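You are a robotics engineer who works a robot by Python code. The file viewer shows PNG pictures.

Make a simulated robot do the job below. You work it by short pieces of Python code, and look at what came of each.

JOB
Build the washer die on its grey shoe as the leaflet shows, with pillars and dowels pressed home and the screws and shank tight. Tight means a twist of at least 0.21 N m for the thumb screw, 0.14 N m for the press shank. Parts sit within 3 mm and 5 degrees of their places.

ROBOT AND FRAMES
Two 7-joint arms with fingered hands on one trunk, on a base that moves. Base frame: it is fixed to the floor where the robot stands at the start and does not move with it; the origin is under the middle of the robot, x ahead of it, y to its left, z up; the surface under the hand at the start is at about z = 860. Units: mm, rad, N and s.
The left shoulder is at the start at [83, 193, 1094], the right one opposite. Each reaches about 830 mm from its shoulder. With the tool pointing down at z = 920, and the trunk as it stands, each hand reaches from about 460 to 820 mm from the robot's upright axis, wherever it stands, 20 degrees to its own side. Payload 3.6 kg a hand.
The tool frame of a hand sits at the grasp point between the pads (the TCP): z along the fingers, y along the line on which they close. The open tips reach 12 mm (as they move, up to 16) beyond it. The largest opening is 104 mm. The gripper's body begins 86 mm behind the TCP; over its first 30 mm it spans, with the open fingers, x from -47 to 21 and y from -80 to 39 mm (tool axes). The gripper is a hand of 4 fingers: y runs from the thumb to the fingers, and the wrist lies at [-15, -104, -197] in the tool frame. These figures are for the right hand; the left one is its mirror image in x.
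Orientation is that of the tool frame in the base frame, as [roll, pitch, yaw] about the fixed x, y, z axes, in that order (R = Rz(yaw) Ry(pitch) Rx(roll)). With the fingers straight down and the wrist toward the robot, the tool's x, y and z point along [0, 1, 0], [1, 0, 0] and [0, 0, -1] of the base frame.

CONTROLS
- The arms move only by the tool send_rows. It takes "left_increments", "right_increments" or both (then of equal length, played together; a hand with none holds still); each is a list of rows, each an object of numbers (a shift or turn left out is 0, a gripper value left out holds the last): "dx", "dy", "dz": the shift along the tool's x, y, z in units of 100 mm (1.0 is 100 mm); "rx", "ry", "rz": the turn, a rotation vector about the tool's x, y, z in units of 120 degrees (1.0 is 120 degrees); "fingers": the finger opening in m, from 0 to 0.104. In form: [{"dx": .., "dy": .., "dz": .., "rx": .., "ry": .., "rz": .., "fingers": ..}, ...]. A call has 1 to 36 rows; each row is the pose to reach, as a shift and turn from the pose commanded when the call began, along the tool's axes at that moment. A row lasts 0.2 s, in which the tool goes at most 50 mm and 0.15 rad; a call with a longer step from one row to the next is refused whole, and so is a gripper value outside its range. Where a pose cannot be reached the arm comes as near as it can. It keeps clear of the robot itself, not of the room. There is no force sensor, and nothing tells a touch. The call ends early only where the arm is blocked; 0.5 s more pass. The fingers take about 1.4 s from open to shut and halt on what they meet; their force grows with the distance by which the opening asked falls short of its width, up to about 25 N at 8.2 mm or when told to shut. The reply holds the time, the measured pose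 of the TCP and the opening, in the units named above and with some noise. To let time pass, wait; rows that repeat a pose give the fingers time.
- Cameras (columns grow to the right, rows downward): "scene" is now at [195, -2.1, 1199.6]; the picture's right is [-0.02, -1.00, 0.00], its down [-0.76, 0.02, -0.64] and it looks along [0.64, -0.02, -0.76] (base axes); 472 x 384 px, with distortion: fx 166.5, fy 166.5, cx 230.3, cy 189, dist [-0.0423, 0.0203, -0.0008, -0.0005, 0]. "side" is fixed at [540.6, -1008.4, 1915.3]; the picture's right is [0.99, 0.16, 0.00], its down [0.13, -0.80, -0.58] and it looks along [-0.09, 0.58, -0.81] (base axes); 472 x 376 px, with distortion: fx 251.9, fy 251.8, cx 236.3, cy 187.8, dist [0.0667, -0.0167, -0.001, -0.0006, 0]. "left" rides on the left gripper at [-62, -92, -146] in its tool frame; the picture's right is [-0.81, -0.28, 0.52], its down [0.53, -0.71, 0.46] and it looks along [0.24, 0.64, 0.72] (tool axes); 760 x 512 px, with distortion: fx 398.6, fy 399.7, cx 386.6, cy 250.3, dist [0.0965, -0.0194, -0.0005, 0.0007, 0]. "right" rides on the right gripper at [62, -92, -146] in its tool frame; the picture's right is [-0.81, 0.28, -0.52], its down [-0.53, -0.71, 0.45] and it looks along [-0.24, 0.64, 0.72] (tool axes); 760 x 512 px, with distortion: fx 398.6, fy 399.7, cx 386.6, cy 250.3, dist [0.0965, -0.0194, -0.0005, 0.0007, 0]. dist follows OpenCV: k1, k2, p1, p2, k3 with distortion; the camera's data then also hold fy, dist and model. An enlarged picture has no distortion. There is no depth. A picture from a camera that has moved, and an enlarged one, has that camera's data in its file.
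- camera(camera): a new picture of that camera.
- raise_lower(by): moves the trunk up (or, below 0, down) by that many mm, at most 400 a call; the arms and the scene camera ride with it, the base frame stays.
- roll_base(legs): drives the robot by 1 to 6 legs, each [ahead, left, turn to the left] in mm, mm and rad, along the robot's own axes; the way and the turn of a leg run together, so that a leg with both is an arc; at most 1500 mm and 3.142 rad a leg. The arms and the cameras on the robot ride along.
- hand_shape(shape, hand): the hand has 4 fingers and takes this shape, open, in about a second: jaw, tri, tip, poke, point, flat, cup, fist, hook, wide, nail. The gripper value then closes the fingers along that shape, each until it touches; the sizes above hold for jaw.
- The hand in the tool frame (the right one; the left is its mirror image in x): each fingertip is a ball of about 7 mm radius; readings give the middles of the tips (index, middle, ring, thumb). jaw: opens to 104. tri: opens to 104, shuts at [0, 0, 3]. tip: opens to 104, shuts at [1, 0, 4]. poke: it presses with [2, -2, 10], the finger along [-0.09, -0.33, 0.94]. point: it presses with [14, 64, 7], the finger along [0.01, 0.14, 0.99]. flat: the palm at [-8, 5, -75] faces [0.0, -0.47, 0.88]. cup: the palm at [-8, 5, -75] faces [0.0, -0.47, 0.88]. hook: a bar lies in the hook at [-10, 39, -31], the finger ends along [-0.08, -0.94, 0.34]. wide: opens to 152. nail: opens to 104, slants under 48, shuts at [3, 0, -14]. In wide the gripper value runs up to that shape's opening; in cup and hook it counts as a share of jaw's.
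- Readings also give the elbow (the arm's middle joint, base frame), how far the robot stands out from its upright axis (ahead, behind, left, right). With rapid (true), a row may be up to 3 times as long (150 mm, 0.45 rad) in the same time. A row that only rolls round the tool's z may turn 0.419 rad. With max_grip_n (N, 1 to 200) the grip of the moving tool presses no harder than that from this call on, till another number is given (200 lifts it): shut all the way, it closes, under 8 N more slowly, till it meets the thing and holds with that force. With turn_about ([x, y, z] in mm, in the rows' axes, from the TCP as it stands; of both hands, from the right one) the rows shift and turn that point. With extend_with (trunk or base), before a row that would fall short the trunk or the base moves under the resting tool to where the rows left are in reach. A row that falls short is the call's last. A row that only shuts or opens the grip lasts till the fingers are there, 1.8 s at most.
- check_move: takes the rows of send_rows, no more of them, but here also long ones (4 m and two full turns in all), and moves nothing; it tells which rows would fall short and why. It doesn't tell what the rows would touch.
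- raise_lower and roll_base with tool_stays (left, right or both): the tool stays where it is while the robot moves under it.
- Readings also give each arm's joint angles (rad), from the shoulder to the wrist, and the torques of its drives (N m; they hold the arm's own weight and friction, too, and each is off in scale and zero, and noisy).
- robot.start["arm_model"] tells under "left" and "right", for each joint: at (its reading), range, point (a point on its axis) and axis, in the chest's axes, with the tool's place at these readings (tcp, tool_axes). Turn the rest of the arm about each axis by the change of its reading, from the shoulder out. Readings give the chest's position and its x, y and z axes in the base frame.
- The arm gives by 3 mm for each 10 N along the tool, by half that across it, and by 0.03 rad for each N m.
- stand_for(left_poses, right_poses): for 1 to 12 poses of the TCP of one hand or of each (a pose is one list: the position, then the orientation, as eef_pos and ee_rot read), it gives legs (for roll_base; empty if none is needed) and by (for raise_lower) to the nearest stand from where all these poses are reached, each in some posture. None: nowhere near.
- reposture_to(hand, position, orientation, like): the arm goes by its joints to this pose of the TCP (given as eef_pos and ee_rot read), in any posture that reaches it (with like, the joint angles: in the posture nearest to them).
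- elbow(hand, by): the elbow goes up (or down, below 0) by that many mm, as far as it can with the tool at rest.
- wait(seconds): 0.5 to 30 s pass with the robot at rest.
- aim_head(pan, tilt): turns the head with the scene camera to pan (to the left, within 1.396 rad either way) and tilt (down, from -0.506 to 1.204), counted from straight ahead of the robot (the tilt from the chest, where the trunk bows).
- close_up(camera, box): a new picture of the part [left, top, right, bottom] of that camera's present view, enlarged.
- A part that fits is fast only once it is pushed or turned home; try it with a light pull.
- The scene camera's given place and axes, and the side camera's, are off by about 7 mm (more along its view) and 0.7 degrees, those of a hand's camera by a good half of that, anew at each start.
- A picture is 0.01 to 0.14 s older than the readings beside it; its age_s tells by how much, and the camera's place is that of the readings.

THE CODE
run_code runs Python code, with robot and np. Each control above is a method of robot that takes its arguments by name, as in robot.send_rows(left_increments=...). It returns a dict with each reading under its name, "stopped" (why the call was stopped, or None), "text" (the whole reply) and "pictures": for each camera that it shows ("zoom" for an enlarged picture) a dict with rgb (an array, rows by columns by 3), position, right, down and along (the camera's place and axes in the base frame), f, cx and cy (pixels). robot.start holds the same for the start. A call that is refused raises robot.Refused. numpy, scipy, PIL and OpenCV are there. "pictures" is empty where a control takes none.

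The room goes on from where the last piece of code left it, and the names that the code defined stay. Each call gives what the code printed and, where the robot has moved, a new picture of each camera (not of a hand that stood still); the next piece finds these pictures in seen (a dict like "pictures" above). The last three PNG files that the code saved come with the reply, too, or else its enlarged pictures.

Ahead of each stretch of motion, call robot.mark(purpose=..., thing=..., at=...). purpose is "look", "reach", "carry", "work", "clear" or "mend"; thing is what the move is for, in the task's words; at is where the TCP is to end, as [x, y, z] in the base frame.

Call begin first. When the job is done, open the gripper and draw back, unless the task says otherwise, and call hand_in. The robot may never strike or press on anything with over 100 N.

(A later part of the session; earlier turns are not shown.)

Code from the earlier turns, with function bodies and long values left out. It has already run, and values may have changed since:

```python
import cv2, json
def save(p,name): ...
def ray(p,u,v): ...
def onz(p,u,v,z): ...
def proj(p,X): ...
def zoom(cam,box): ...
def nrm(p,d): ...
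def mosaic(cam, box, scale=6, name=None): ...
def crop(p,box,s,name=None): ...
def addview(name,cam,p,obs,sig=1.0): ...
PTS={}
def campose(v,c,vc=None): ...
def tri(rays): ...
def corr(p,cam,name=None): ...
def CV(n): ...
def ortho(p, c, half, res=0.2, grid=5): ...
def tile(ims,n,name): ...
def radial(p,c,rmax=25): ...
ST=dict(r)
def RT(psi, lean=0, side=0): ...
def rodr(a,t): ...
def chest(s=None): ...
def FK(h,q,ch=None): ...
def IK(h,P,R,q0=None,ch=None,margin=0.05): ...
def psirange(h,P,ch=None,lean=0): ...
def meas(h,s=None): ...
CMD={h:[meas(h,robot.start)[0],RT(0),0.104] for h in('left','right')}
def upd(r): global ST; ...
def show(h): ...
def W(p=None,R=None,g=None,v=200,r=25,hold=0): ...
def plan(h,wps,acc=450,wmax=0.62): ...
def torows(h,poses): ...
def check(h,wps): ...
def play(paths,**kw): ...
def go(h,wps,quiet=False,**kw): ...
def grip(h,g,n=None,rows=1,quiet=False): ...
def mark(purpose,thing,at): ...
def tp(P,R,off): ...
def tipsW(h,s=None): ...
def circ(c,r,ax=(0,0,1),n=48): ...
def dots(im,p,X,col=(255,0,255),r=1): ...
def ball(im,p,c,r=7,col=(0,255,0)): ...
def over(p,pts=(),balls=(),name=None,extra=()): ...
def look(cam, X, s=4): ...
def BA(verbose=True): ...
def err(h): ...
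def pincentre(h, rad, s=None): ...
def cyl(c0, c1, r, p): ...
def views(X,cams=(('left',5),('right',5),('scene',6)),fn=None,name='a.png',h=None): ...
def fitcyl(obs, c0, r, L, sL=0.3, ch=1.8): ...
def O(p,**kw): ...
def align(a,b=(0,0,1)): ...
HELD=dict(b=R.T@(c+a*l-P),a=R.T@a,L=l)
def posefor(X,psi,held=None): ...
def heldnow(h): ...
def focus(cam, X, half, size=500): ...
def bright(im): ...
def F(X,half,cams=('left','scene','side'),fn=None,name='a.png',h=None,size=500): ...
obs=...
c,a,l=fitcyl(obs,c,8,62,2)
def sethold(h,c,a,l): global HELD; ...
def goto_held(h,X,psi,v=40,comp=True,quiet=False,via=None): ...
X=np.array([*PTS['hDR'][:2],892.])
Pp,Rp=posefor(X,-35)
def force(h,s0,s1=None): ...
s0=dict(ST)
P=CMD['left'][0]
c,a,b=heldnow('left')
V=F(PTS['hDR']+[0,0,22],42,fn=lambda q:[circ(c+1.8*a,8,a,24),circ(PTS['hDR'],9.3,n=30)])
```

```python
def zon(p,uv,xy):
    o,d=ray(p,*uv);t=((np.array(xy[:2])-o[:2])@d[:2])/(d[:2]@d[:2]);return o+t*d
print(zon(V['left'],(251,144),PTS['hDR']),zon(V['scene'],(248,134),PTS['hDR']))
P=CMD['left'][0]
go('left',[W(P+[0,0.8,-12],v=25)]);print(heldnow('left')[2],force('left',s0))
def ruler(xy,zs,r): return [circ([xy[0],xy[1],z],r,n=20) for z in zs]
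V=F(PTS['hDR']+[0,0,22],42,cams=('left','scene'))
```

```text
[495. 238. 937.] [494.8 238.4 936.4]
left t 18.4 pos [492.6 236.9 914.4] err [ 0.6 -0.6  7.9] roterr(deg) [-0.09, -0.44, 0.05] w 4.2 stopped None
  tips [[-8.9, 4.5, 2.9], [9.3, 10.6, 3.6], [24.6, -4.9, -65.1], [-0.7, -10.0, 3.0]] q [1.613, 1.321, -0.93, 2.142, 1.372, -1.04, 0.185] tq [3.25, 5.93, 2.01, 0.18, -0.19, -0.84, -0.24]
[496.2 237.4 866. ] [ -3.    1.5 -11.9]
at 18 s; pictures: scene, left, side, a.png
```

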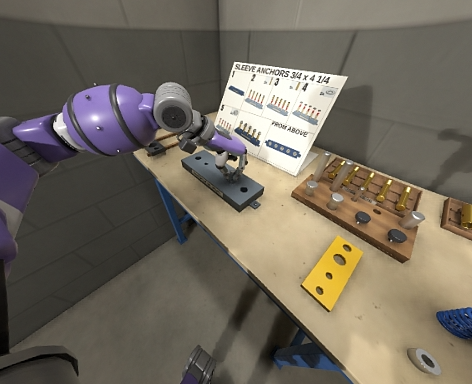

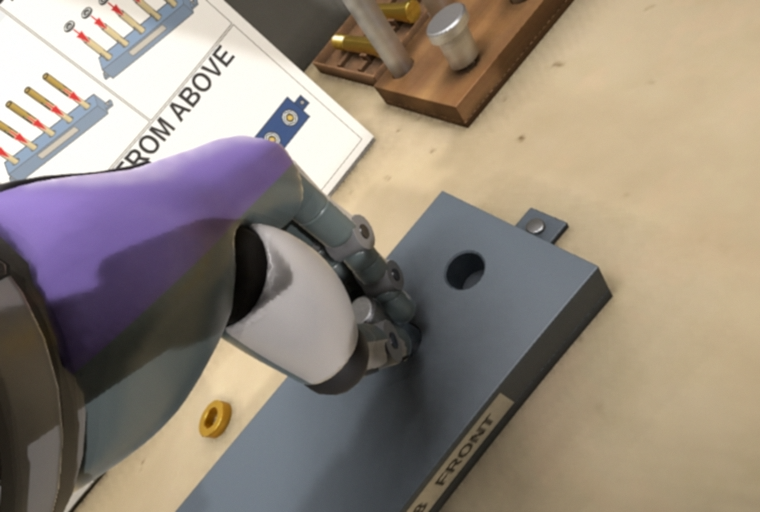

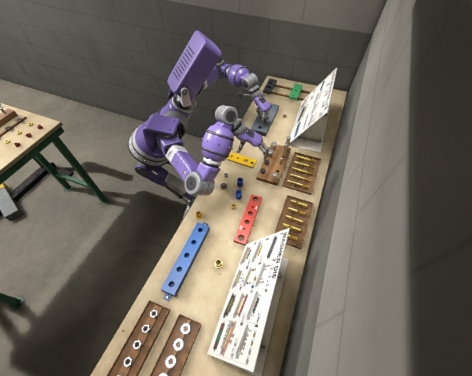

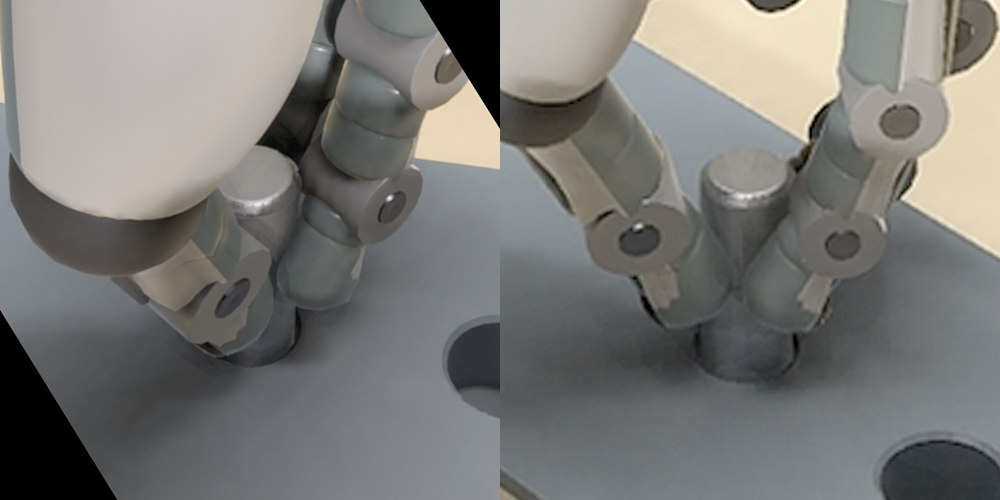

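```python
print(zon(V['left'],(255,174),PTS['hDR']),zon(V['scene'],(247,171),PTS['hDR']))
P=CMD['left'][0]
go('left',[W(P+[0,0,-7],v=20)]);print(force('left',s0))
V=F(PTS['hDR']+[0,0,22],42,cams=('left','scene'))
```

```text
[495.  237.3 929.9] [494.7 238.5 928.8]
left t 19.3 pos [490.  238.3 909.1] err [-2.   0.8  9.6] roterr(deg) [0.02, -0.59, -0.07] w 5.0 stopped None
  tips [[-7.6, -0.5, 0.7], [13.5, 11.3, 4.8], [24.6, -4.9, -65.1], [-0.4, -6.9, 0.8]] q [1.599, 1.328, -0.934, 2.145, 1.363, -1.025, 0.182] tq [1.94, 4.15, 0.65, -0.91, -1.06, -0.27, -0.24]
[  5.1  -1.4 -18.8]
at 19 s; pictures: scene, left, side, a.png
```

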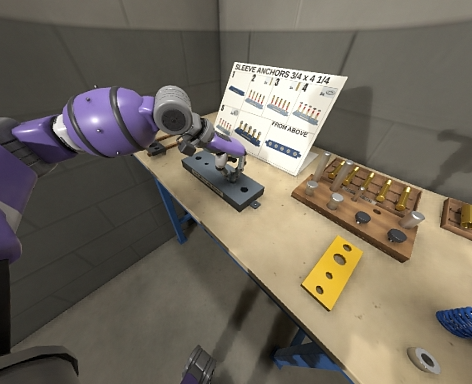

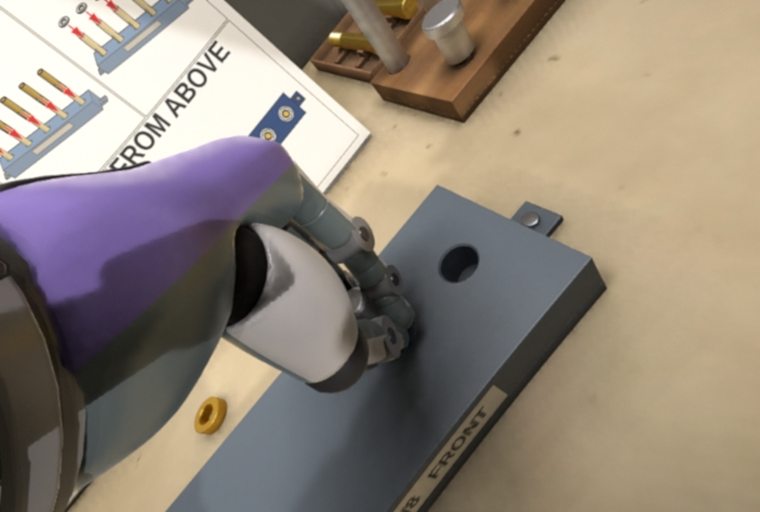

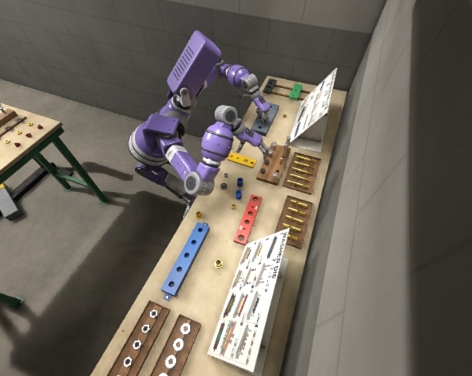

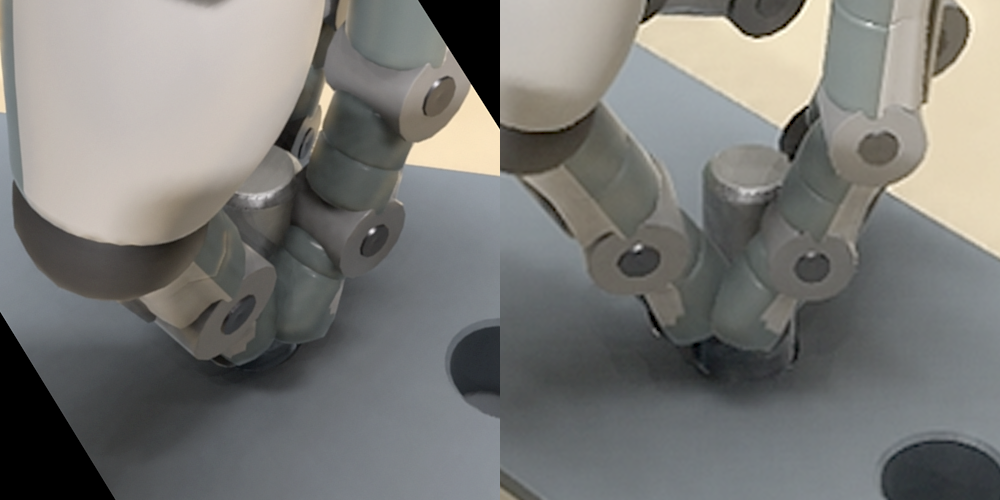

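```python
ims=[]
for q,k,r_ in[(CV('L0'),'hPR',10.2),(CV('L0'),'hDR',8.2),(focus('left',PTS['hPR'],20,500),'hPR',10.2)]:
    im=bright(ortho(q,PTS[k],16,0.07,0))
    for d,col in((20,(255,0,0)),(24,(0,255,0)),(28,(0,128,255))):
        X=circ(PTS[k]-[0,0,d],r_,n=40);o=q['position'];Y=o+(X-o)*((PTS[k][2]-o[2])/(X[:,2]-o[2]))[:,None]
        for y in Y: cv2.circle(im,(int((PTS[k][1]+16-y[1])/0.07),int((PTS[k][0]+16-y[0])/0.07)),1,col,-1)
    ims.append(im)
tile(ims,3,'a.png')
V2=F(PTS['sFR']-[0,0,15],25,cams=('left','scene'),name='b.png',fn=lambda q:[PTS['sFR']-[[0,0,d] for d in(0,10,20,22,24,26,29)]])
```

```text
at 19 s; pictures: a.png, b.png
```

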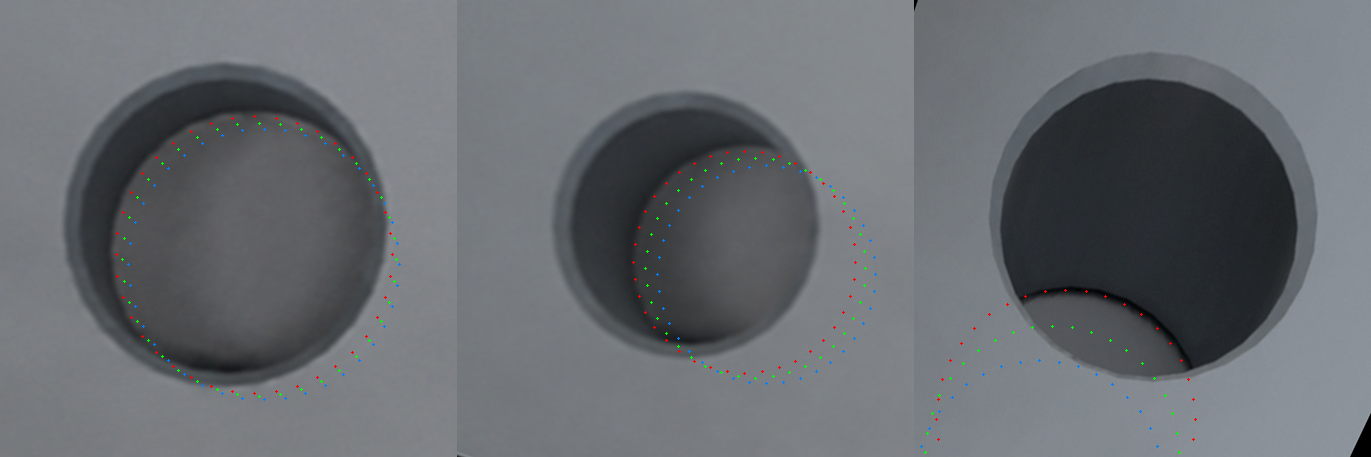

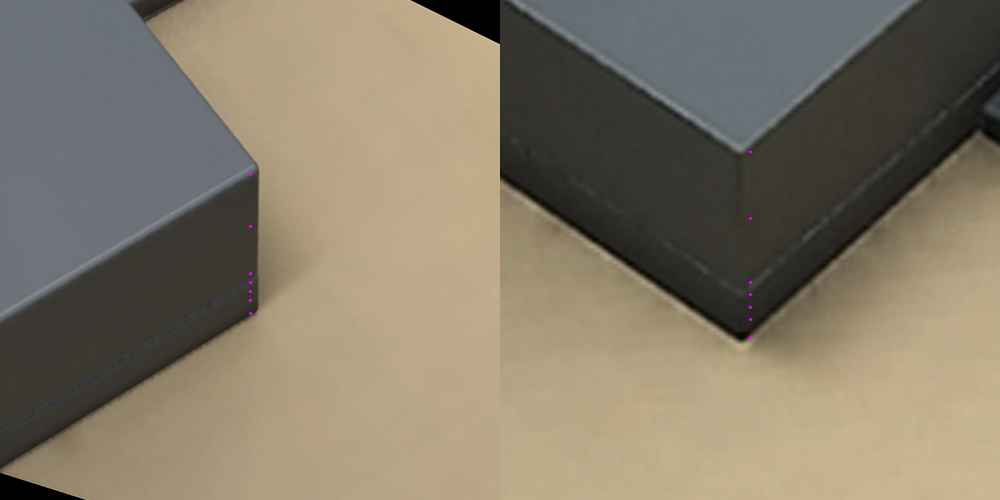

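```python
P=CMD['left'][0];Pm=meas('left')[0]
mark('work','thick dowel',Pm+[0,0,8])
go('left',[W([P[0],P[1],Pm[2]+9],v=30)],max_grip_n=7);print(force('left',s0))
V=F(PTS['hDR']+[0,0,22],42,cams=('left','scene'),fn=lambda q:ruler(PTS['hDR'],[929.5],6.2))
```

```text
left t 20.3 pos [489.5 238.  912.2] err [-2.5  0.5 -5.9] roterr(deg) [0.25, 0.65, 0.25] w 5.0 stopped None
  tips [[-8.1, 1.9, 2.3], [9.7, 15.0, 7.1], [24.6, -4.9, -65.1], [-1.2, -7.8, 1.6]] q [1.613, 1.321, -0.927, 2.142, 1.379, -1.063, 0.183] tq [13.01, 4.17, 10.11, 0.32, -0.48, 2.49, -0.04]
[ 3.1 -2.7  7.9]
at 20 s; pictures: scene, side, a.png
```

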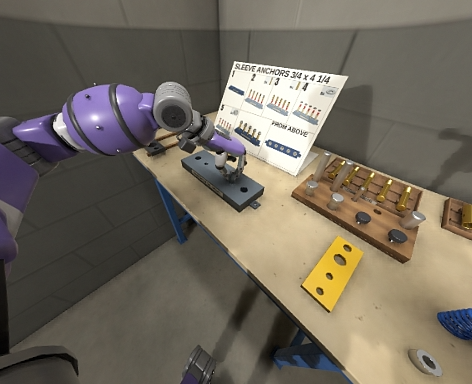

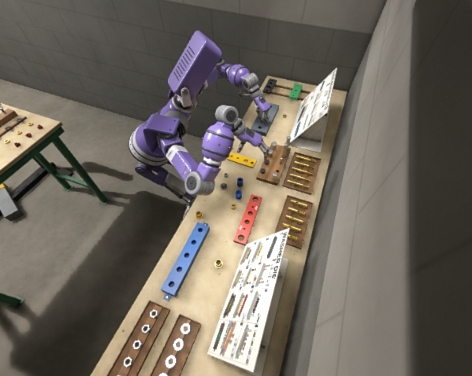

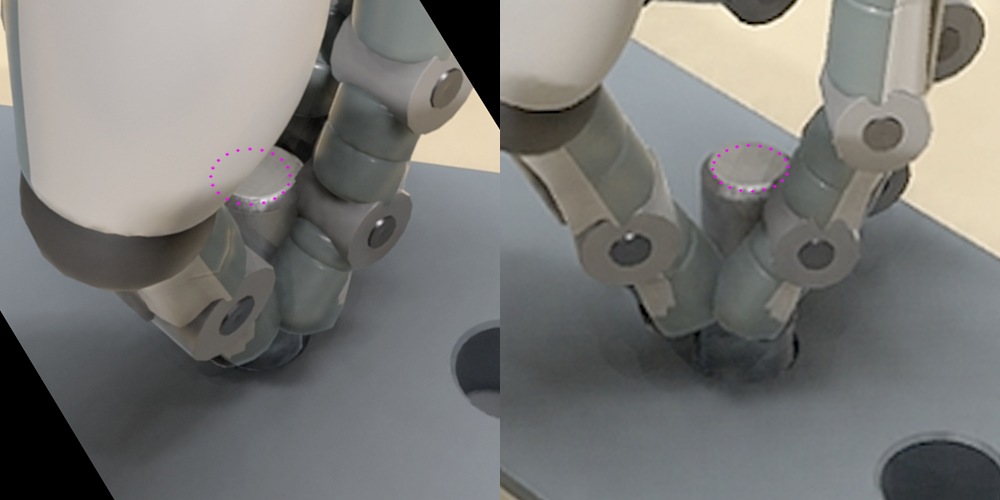

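```python
Pm=meas('left')[0]
mark('clear','thick dowel',Pm+[0,0,50])
play({'left':[(Pm+[1.5,-1,1],CMD['left'][1],0.02),(Pm+[1.5,-1,2],CMD['left'][1],0.036)]})
Rg=RT(-35);Pg=tp([*PTS['Dw1'][:2],912],Rg,[0,-1.5,0])
wps=[W(Pm+[2,0,55],Rg,0.036,v=150,r=25),W([560,20,1015],r=60),W(Pg+[0,0,95],g=0.03,r=22),W(Pg+[0.7,0.9,0],v=110)]
check('left',wps)
mark('reach','thin dowel',Pg)
go('left',wps)
print(meas('left')[0]-Pg)
V=F(PTS['Dw1']-[0,0,15],35,cams=('left','right','scene'),fn=lambda q:[cyl(PTS['Dw1']-[0,0,2],PTS['Dw1']-[0,0,44],6,q)],h='left')
```

```text
16 rows: every row is in reach
left fingertips at the last pose, as now bent (base frame): [[637.0, -86.0, 910.0], [651.0, -75.0, 908.0], [636.0, -44.0, 974.0], [608.0, -57.0, 910.0]]
left t 25.0 pos [626.4 -67.  913.5] err [0.3 1.3 1.5] roterr(deg) [-0.02, -0.03, 0.06] w 28.7 stopped None
  tips [[-9.1, 22.0, 3.8], [9.2, 22.2, 3.7], [25.5, -7.3, -54.8], [0.4, -23.8, 3.1]] q [1.93, 0.216, -1.18, 1.361, 1.004, -1.269, 0.454] tq [17.43, -0.5, 6.58, 2.09, -0.37, 0.73, -0.01]
[1.  2.2 1.5]
at 25 s; pictures: scene, left, side, a.png
```

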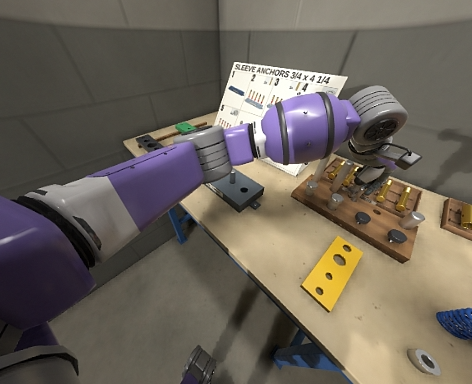

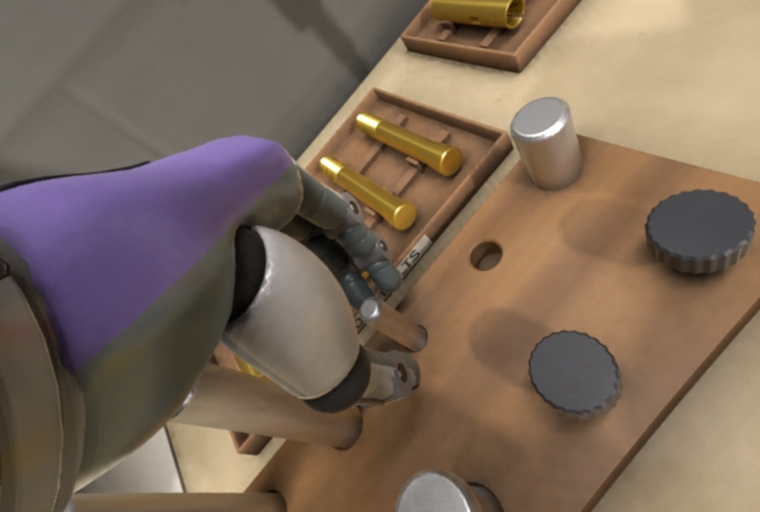

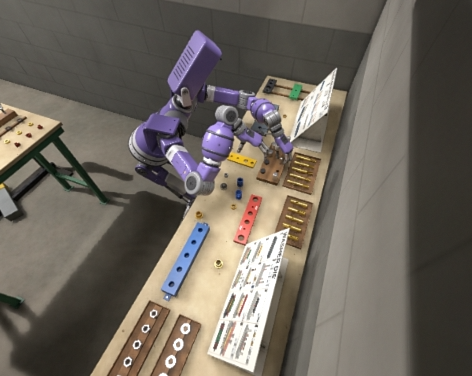

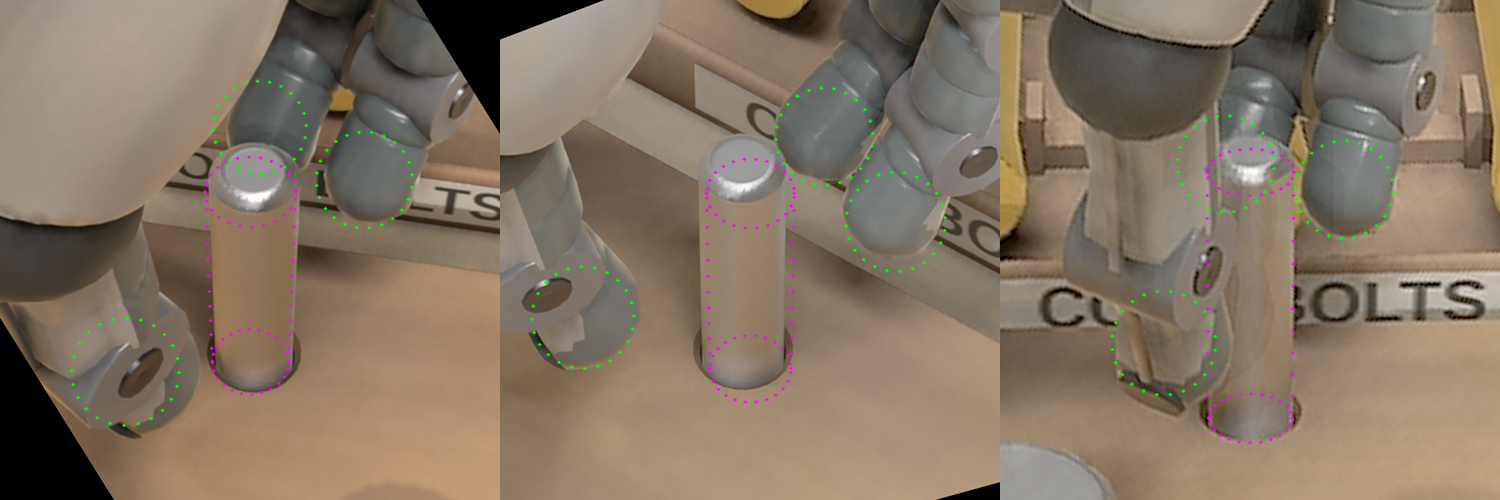

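```python
def intool(h,X):
    P,R=meas(h);return R.T@(np.array(X)-P)
go('left',[W(CMD['left'][0]+[-1,-2.0,0],g=0.022,v=20)],quiet=True);print(intool('left',PTS['Dw1']))
grip('left',0.0,n=12);print(pincentre('left',6))
```

```text
[  0.8   1.2 -11.7]
left t 27.0 pos [625.4 -69.9 913.2] err [0.3 0.4 1.2] roterr(deg) [-0.07, 0.0, 0.12] w 5.0 stopped None
  tips [[-9.2, 7.0, 3.5], [8.2, 9.0, 3.7], [24.5, -7.2, -56.3], [-0.1, -11.5, 3.4]] q [1.93, 0.213, -1.18, 1.363, 1.0, -1.271, 0.459] tq [17.44, -0.3, 6.56, 2.33, -0.39, 0.81, -0.1]
[ 0.4  0.2 11.7]
at 27 s; pictures: scene, left, side
```

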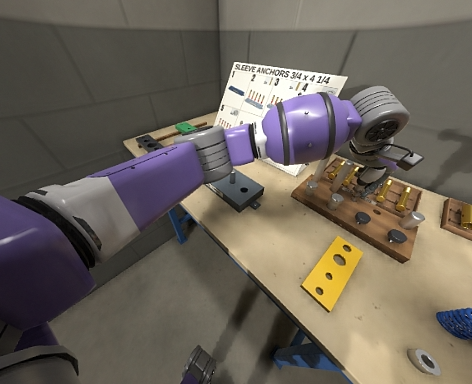

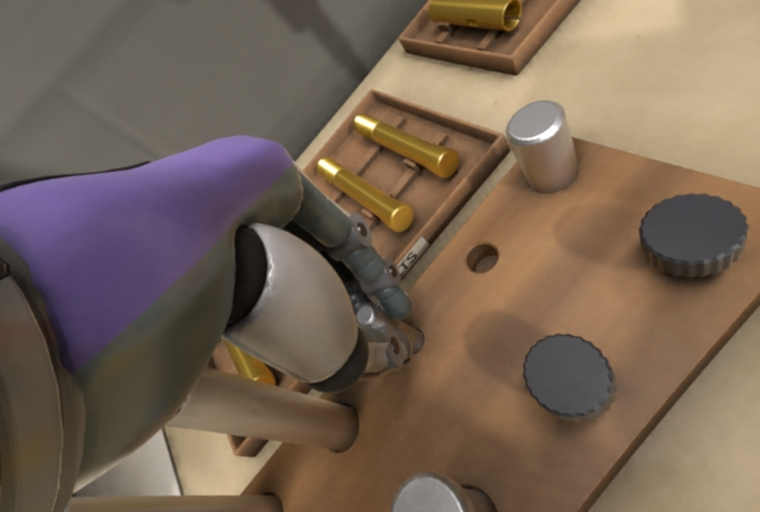

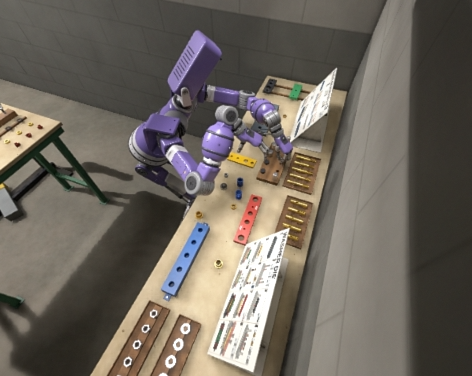

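```python
P,R=meas('left');pc=pincentre('left',6)
HELD=dict(b=np.array([pc[0],pc[1],P[2]-865.2]),a=np.array([0,0,1.]),L=60)
Pp,Rp=posefor([*PTS['hDL'][:2],896],-30)
C=CMD['left'][0]
wps=[W(C+[0,0,22],v=60,r=5),W(C+[0,0,92],r=25),W([550,-10,1010],r=60),W(Pp+[0,-15,60],Rp,r=45),W(Pp,v=90)]
check('left',wps)
mark('carry','thin dowel',Pp)
go('left',wps)
c,a,b=heldnow('left');print(pincentre('left',6),b)
V=F(b+[0,0,25],42,fn=lambda q:[cyl(c+1.8*a,b-1*a,6,q),circ(PTS['hDL'],7.3,n=30)])
```

```text
20 rows: every row is in reach
left fingertips at the last pose, as now bent (base frame): [[523.0, 348.0, 941.0], [534.0, 362.0, 941.0], [528.0, 384.0, 1001.0], [512.0, 364.0, 942.0]]
left t 31.5 pos [521.8 358.2 944.8] err [ 0.4 -0.7  0.8] roterr(deg) [0.32, -0.02, -0.24] w 3.3 stopped None
  tips [[-8.1, 5.9, 3.9], [8.2, 9.0, 3.7], [25.5, -4.1, -65.7], [0.0, -9.3, 2.9]] q [1.63, 1.356, -0.81, 1.758, 1.62, -1.206, -0.18] tq [9.44, 6.8, 6.95, 0.81, 0.18, 0.82, -0.13]
[ 1.3  1.1 10.5] [522.2 358.7 896.8]
at 31 s; pictures: scene, left, side, a.png
```

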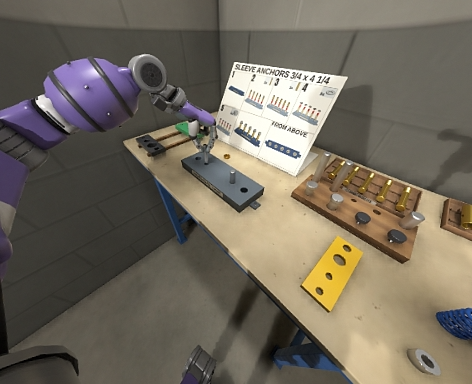

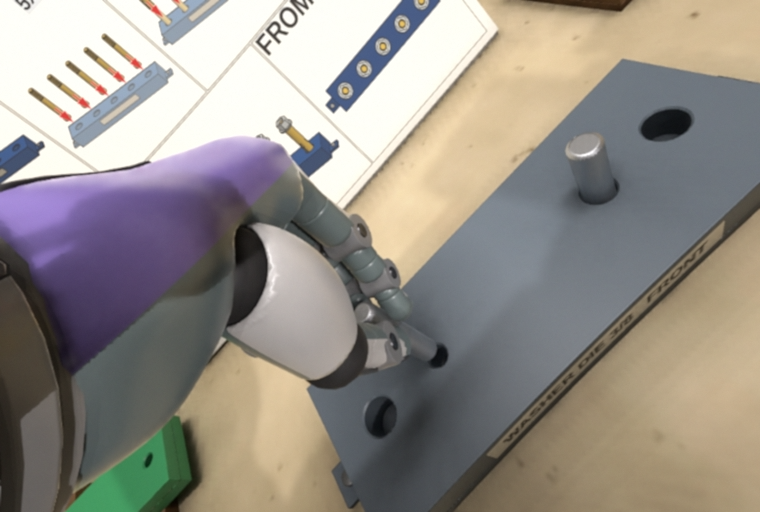

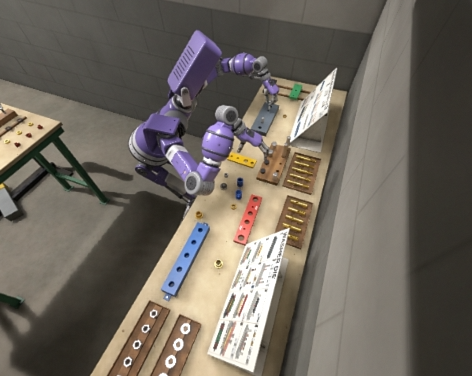

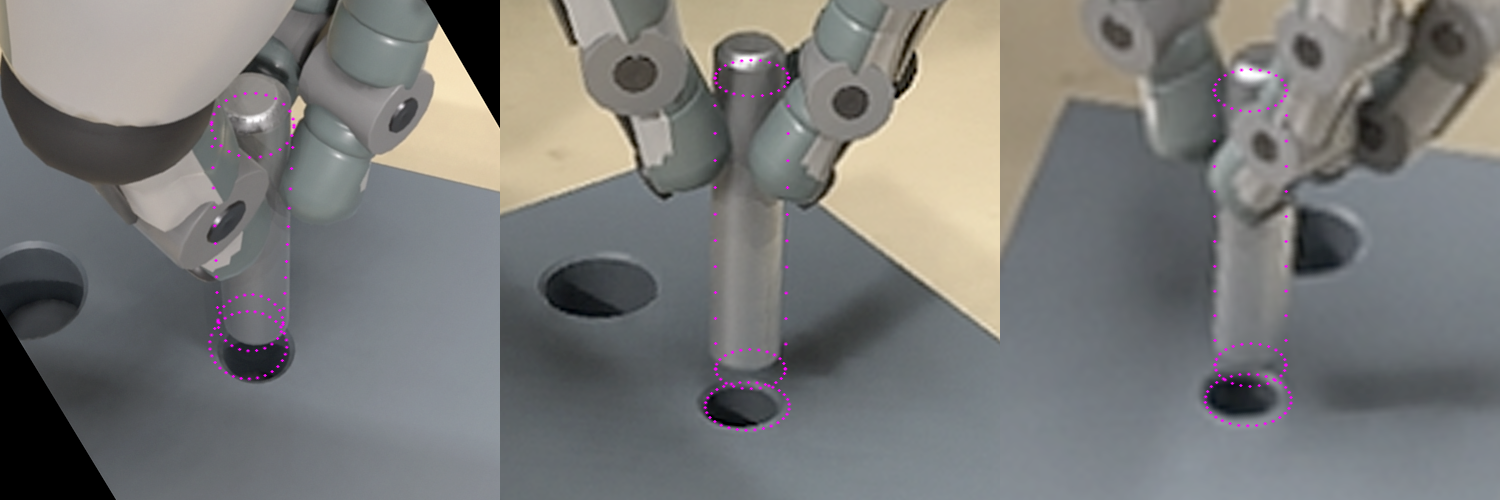

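```python
def anchor(V,X,**uvs):
    for cam,uv in uvs.items():
        d=np.array(uv)-proj(V[cam],X)[0];V[cam]['cx']+=d[0];V[cam]['cy']+=d[1];print(cam,'shift',d,end='; ')
    print()
anchor(V,PTS['hDL'],left=(256,348),scene=(241,406),side=(242,398))
obs=O(V['left'],s=[(290,250),(288,310),(221,300)],b=[(253,344)],c=[(256,95)])+O(V['scene'],s=[(213,220),(212,340),(283,220),(281,340)],b=[(246,369)],c=[(249,45)])+O(V['side'],s=[(215,260),(214,340),(288,260),(287,340)])
c,a,l=fitcyl(obs,c,6,60,0.3,ch=1.2);sethold('left',c,a,l)
def insert(h,X,psi,zs,thing,v=30,k=0.6):
    # line up over X (tip height zs[0]), then straight down to tip height zs[1]
    Pp,Rp=posefor([X[0],X[1],zs[0]],psi);e=k*err(h)*[1,1,0]
    go(h,[W(Pp-e,Rp,v=v)],quiet=True);d=heldnow(h)[2]-[X[0],X[1],zs[0]];print('lined up, off',d)
    return d
d=insert('left',PTS['hDL'],-30,[892],'thin dowel')
```

```text
left shift [8.2 4. ]; scene shift [-5.8  0.5]; side shift [-5.7 -1.4]; 
top [524.2 359.3 959.9] tilt deg [-1.  0.] L 60.3 bottom [523.1 359.3 899.6] res [-0.1 -0.   0.2  0.5 -0.1 -0.1 -0.1 -0.2 -0.2 -0.   0.1 -0.2  0.1 -0.   0.1  0.2  0.1  0.1  0.3]
held [ 1.4  0.7 45.2] [-0.8 -0.7]
lined up, off [-1.2 -0.6  0.7]
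at 32 s; pictures: scene, left, side
```

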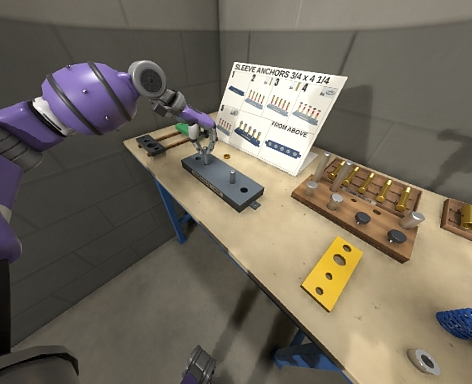

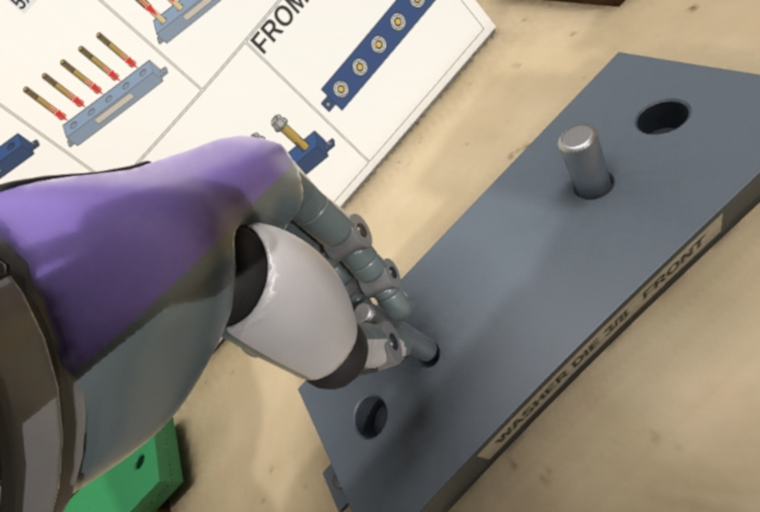

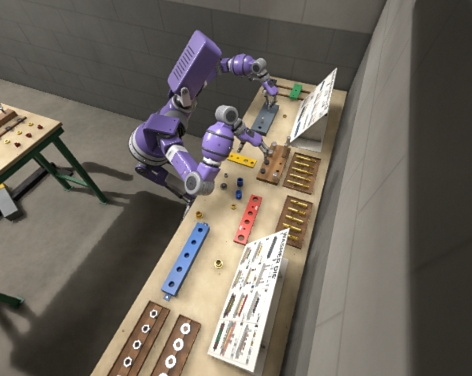

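```python
s0=dict(ST);C=CMD['left'][0]
mark('work','thin dowel',C-[0,0,23])
go('left',[W(C+[0.9,0.6,-2],v=20,r=1),W(C+[0.9,0.8,-12],v=30)],quiet=True);print(err('left'),heldnow('left')[2],force('left',s0))
if err('left')[2]<4:
    go('left',[W(C+[0.9,0.8,-30],v=30)],max_grip_n=25);print(heldnow('left')[2],force('left',s0))
V=F(PTS['hDL']+[0,0,22],42,cams=('left','scene'),fn=lambda q:ruler(PTS['hDL'],[930],4.5)+ruler(PTS['hDL'],[890.1],7.3))
```

```text
[-0.1  1.   4. ] [522.4 361.1 884. ] [-1.2  0.4 -2.1]
at 33 s; pictures: scene, left, side, a.png
```

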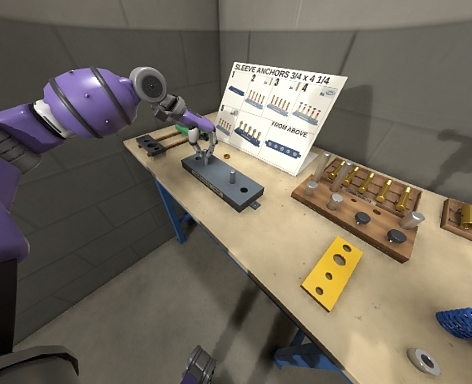

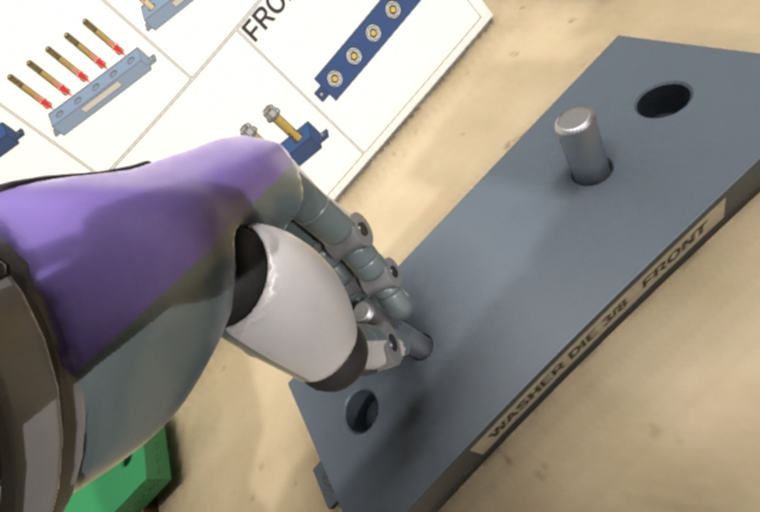

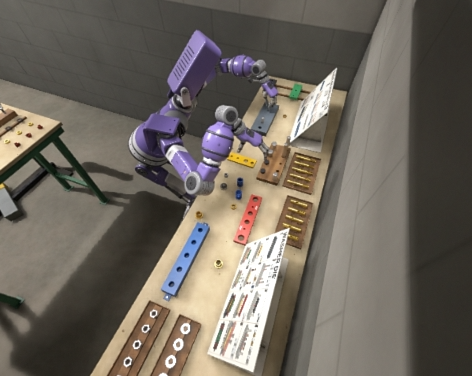

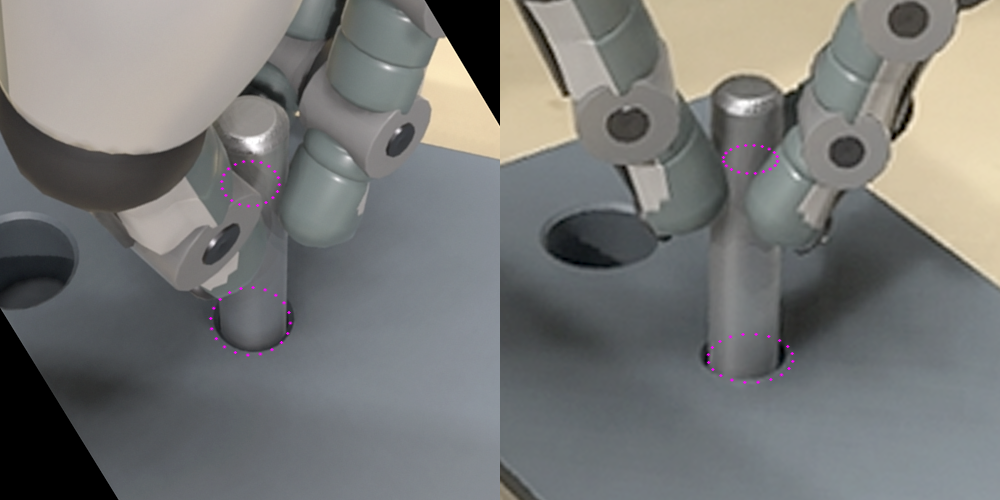

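```python
go('left',[W(C+[0.7,0.0,-31],v=30)],max_grip_n=22);print(heldnow('left')[2],force('left',s0))
V=F(PTS['hDL']+[0,0,22],42,cams=('left','scene'),fn=lambda q:ruler(PTS['hDL'],[930],4.5)+ruler(PTS['hDL'],[890.1],7.3))
```

```text
left t 34.6 pos [519.9 357.6 913.4] err [-0.3 -0.8  7.2] roterr(deg) [-0.29, -0.42, -0.2] w 4.1 stopped None
  tips [[-7.9, 3.7, 2.1], [9.1, 9.6, 4.7], [24.9, -3.7, -64.8], [2.4, -8.1, 1.5]] q [1.532, 1.396, -0.833, 1.796, 1.611, -1.063, -0.195] tq [3.53, 6.48, 2.58, 0.07, -0.48, -0.13, -0.24]
[522.4 358.5 868.3] [  1.3   0.9 -12.2]
at 35 s; pictures: scene, left, side, a.png
```

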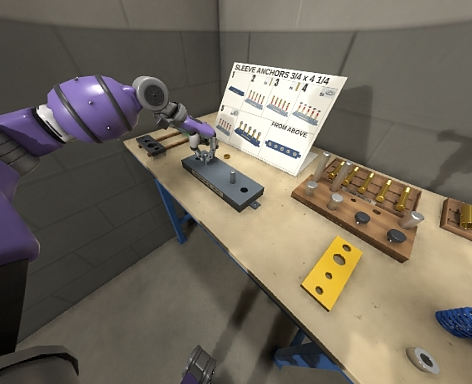

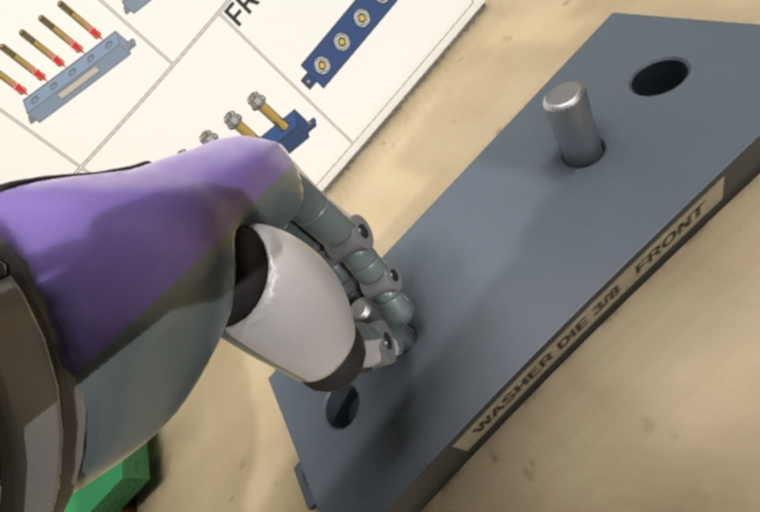

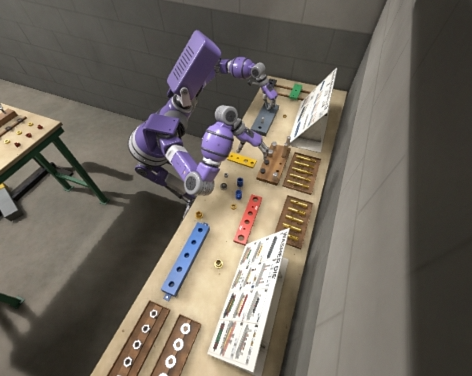

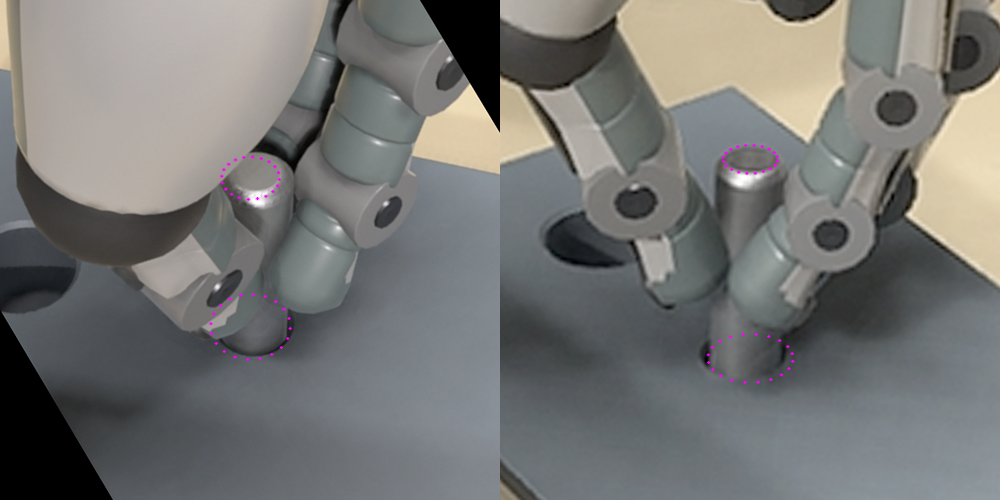

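```python
P=CMD['left'][0];Pm=meas('left')[0]
mark('work','thin dowel',Pm+[0,0,7])
go('left',[W([P[0],P[1],Pm[2]+7],v=30)],max_grip_n=7);print(force('left',s0))
V=F(PTS['hDL']+[0,0,22],42,cams=('left','scene'),fn=lambda q:ruler(PTS['hDL'],[930],4.5))
```

```text
left t 35.7 pos [520.6 359.1 917.4] err [ 0.4  0.7 -3. ] roterr(deg) [-0.17, 0.24, -0.36] w 3.7 stopped None
  tips [[-9.5, 6.6, 3.5], [8.4, 7.9, 2.9], [24.9, -4.5, -66.3], [-1.1, -11.1, 2.8]] q [1.546, 1.388, -0.824, 1.789, 1.611, -1.094, -0.192] tq [12.31, 7.29, 9.83, 0.6, 0.59, 1.45, 0.0]
[ 1.6 -0.6  6.5]
at 36 s; pictures: scene, left, side, a.png
```

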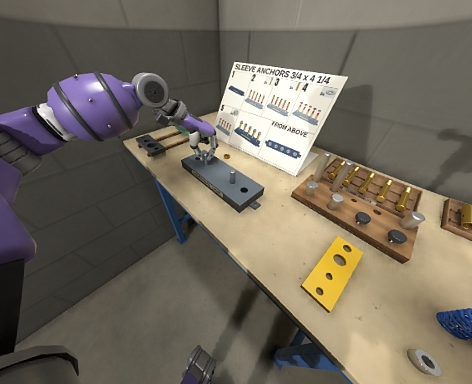

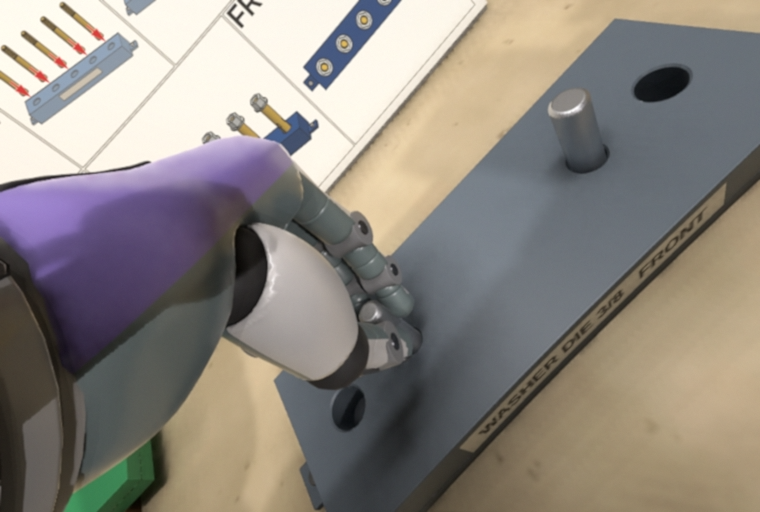

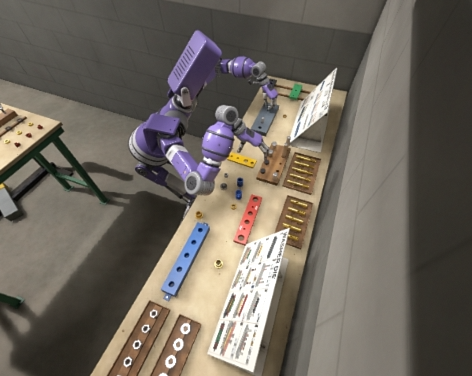

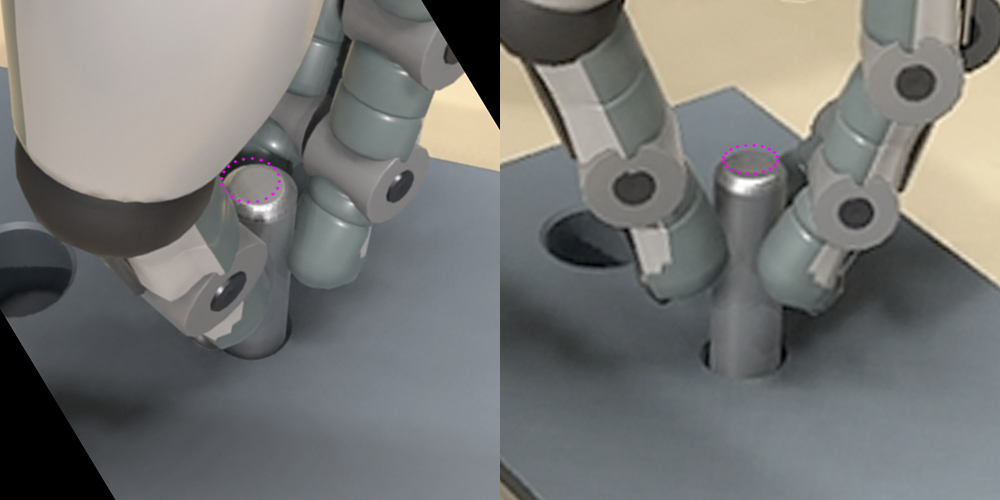

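```python
p0=corr(robot.start['pictures']['scene'],'scene');p0s=corr(robot.start['pictures']['side'],'side')
print('leaflet top right',tri([ray(p0,193,33),ray(CV('D1'),548,268)]),'bottom right',tri([ray(CV('S1'),1176,222),ray(CV('D1'),323,438)]),'bottom left',onz(CV('S1'),480,156,863),onz(CV('D1'),392,200,863))
def release(h,g,thing,up=1.5):
    Pm=meas(h)[0];mark('clear',thing,Pm+[0,0,50]);R=CMD[h][1]
    play({h:[(Pm+[0,0,up/2],R,(g+ST[h+'_gripper_width']/1000)/2),(Pm+[0,0,up],R,g)]});return Pm
Rg=RT(-35);Pg=tp([*PTS['P1'][:2],961],Rg,[0,-1.0,0])
Pm=release('left',0.034,'thin dowel')
wps=[W(Pm+[0,0,50],v=150,r=25),W([570,170,1025],Rg,r=60),W(Pg+[0,0,55],g=0.04,r=22),W(Pg+[0,-0.5,0],v=100)]
mark('reach','first pillar',Pg)
go('left',wps)
print(intool('left',PTS['P1']))
V=F(PTS['P1']-[0,0,15],35,cams=('left','right','scene'),fn=lambda q:[cyl(PTS['P1']-[0,0,2],PTS['P1']-[0,0,44],10,q)],h='left')
```

```text
leaflet top right [ 811.3   72.8 1124.4] bottom right [663.4 102.9 869.7] bottom left [735.1 518.3 863. ] [729.8 520.1 863. ]
left t 40.5 pos [648.9  38.7 961.9] err [-1.  -0.6  0.9] roterr(deg) [0.27, -0.01, 0.29] w 39.1 stopped None
  tips [[-8.9, 26.4, 4.6], [7.9, 28.3, 4.3], [24.9, -7.0, -55.2], [-0.2, -28.0, 2.7]] q [1.988, 0.424, -1.079, 1.379, 1.166, -1.33, 0.248] tq [17.64, 0.59, 6.12, 1.82, -0.22, 0.79, -0.06]
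[  1.5   1.2 -15.2]
at 41 s; pictures: scene, left, side, a.png
```

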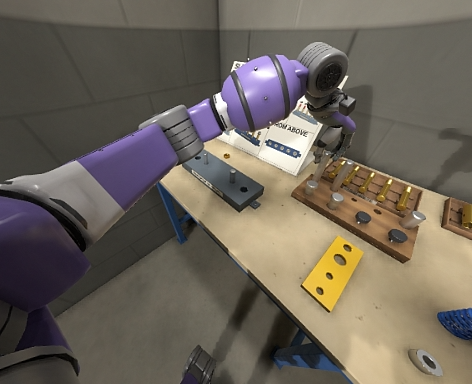

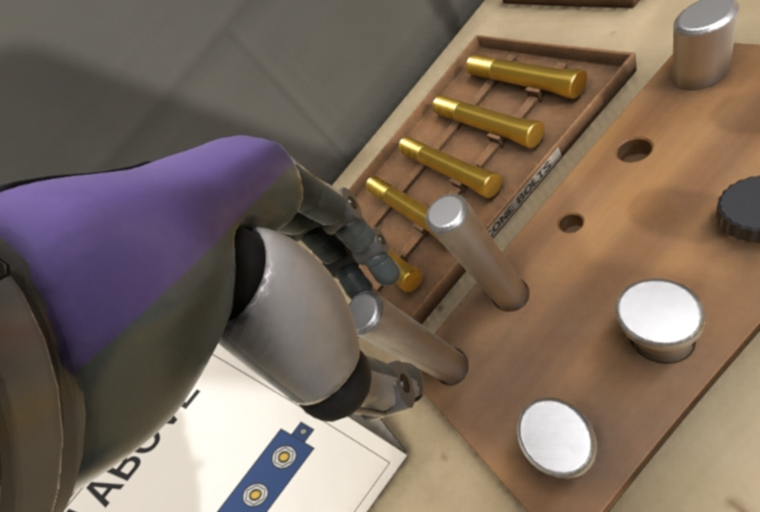

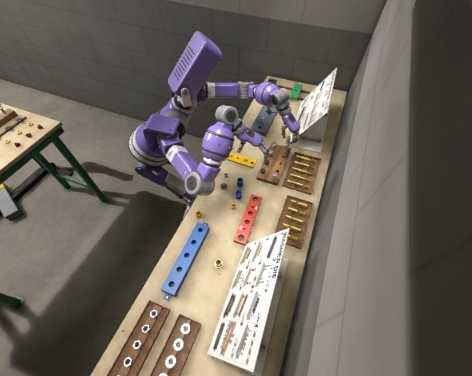

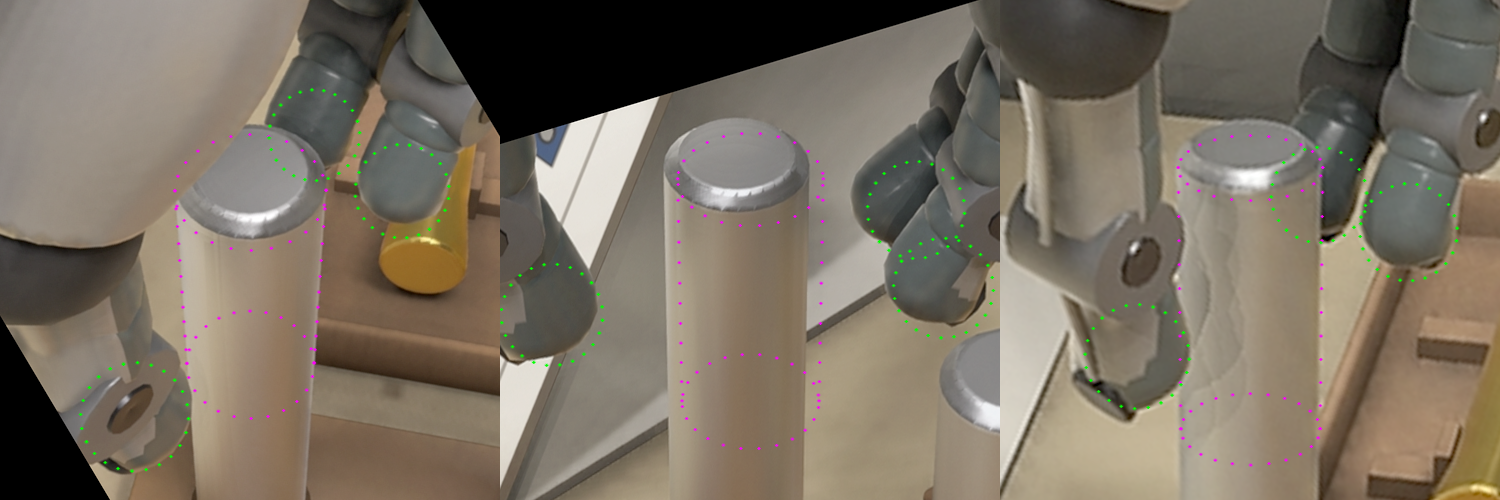

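```python
def centre(h,X,yoff,g,tol=0.8):
    d=intool(h,X)-[0,yoff,0];d[2]=0
    if np.linalg.norm(d)>tol: go(h,[W(CMD[h][0]+CMD[h][1]@d,g=g,v=20)],quiet=True)
    print('in tool',intool(h,X))
centre('left',PTS['P1'],1.0,0.032)
grip('left',0.0,n=15);pc=pincentre('left',10);print(pc)
P,R=meas('left')
HELD=dict(b=np.array([pc[0],pc[1],P[2]-865.2-2]),a=np.array([0,0,1.]),L=112)
Pp,Rp=posefor([*PTS['hPL'][:2],897],-30)
C=CMD['left'][0]
wps=[W(C+[0,0,22],v=60,r=5),W(C+[0,0,65],r=25),W([590,130,1050],r=50),W(Pp+[5,-10,58],Rp,r=35),W(Pp,v=90)]
t=check('left',wps)
if 'every row is in reach' in t and pc[2]>14:
    mark('carry','first pillar',Pp)
    go('left',wps)
    c,a,b=heldnow('left');print(pincentre('left',10),b)
    V=F(b+[0,0,52],70,fn=lambda q:[cyl(c+1.8*a,b-1*a,10,q),circ(PTS['hPL'],11.4,n=30)],size=600)
```

```text
in tool [  0.8  -0.7 -13.8]
left t 42.9 pos [650.9  38.1 963. ] err [-0.  -2.3  2. ] roterr(deg) [0.21, -0.1, 0.29] w 12.6 stopped None
  tips [[-8.3, 12.5, 3.5], [8.1, 13.5, 2.9], [25.5, -7.1, -59.9], [-0.4, -14.2, 2.2]] q [1.988, 0.424, -1.077, 1.374, 1.168, -1.328, 0.246] tq [17.54, 0.63, 6.41, 1.68, -0.23, 0.74, -0.06]
[ 0.7  0.6 14.9]
17 rows: every row is in reach
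left fingertips at the last pose, as now bent (base frame): [[536.0, 391.0, 989.0], [546.0, 406.0, 989.0], [537.0, 429.0, 1053.0], [518.0, 411.0, 991.0]]
left t 46.7 pos [529.8 403.8 991.9] err [-0.6 -0.4 -0.9] roterr(deg) [-0.14, -0.02, 0.05] w 12.0 stopped None
  tips [[-8.3, 12.5, 3.5], [8.1, 13.5, 2.9], [24.4, -4.3, -66.0], [-0.4, -14.2, 2.2]] q [1.742, 1.312, -0.75, 1.562, 1.665, -1.381, -0.314] tq [11.43, 5.79, 7.29, 0.81, 0.43, 0.94, -0.09]
[ 0.7  0.6 14.9] [530.7 403.8 896.1]
at 47 s; pictures: scene, left, side, a.png
```

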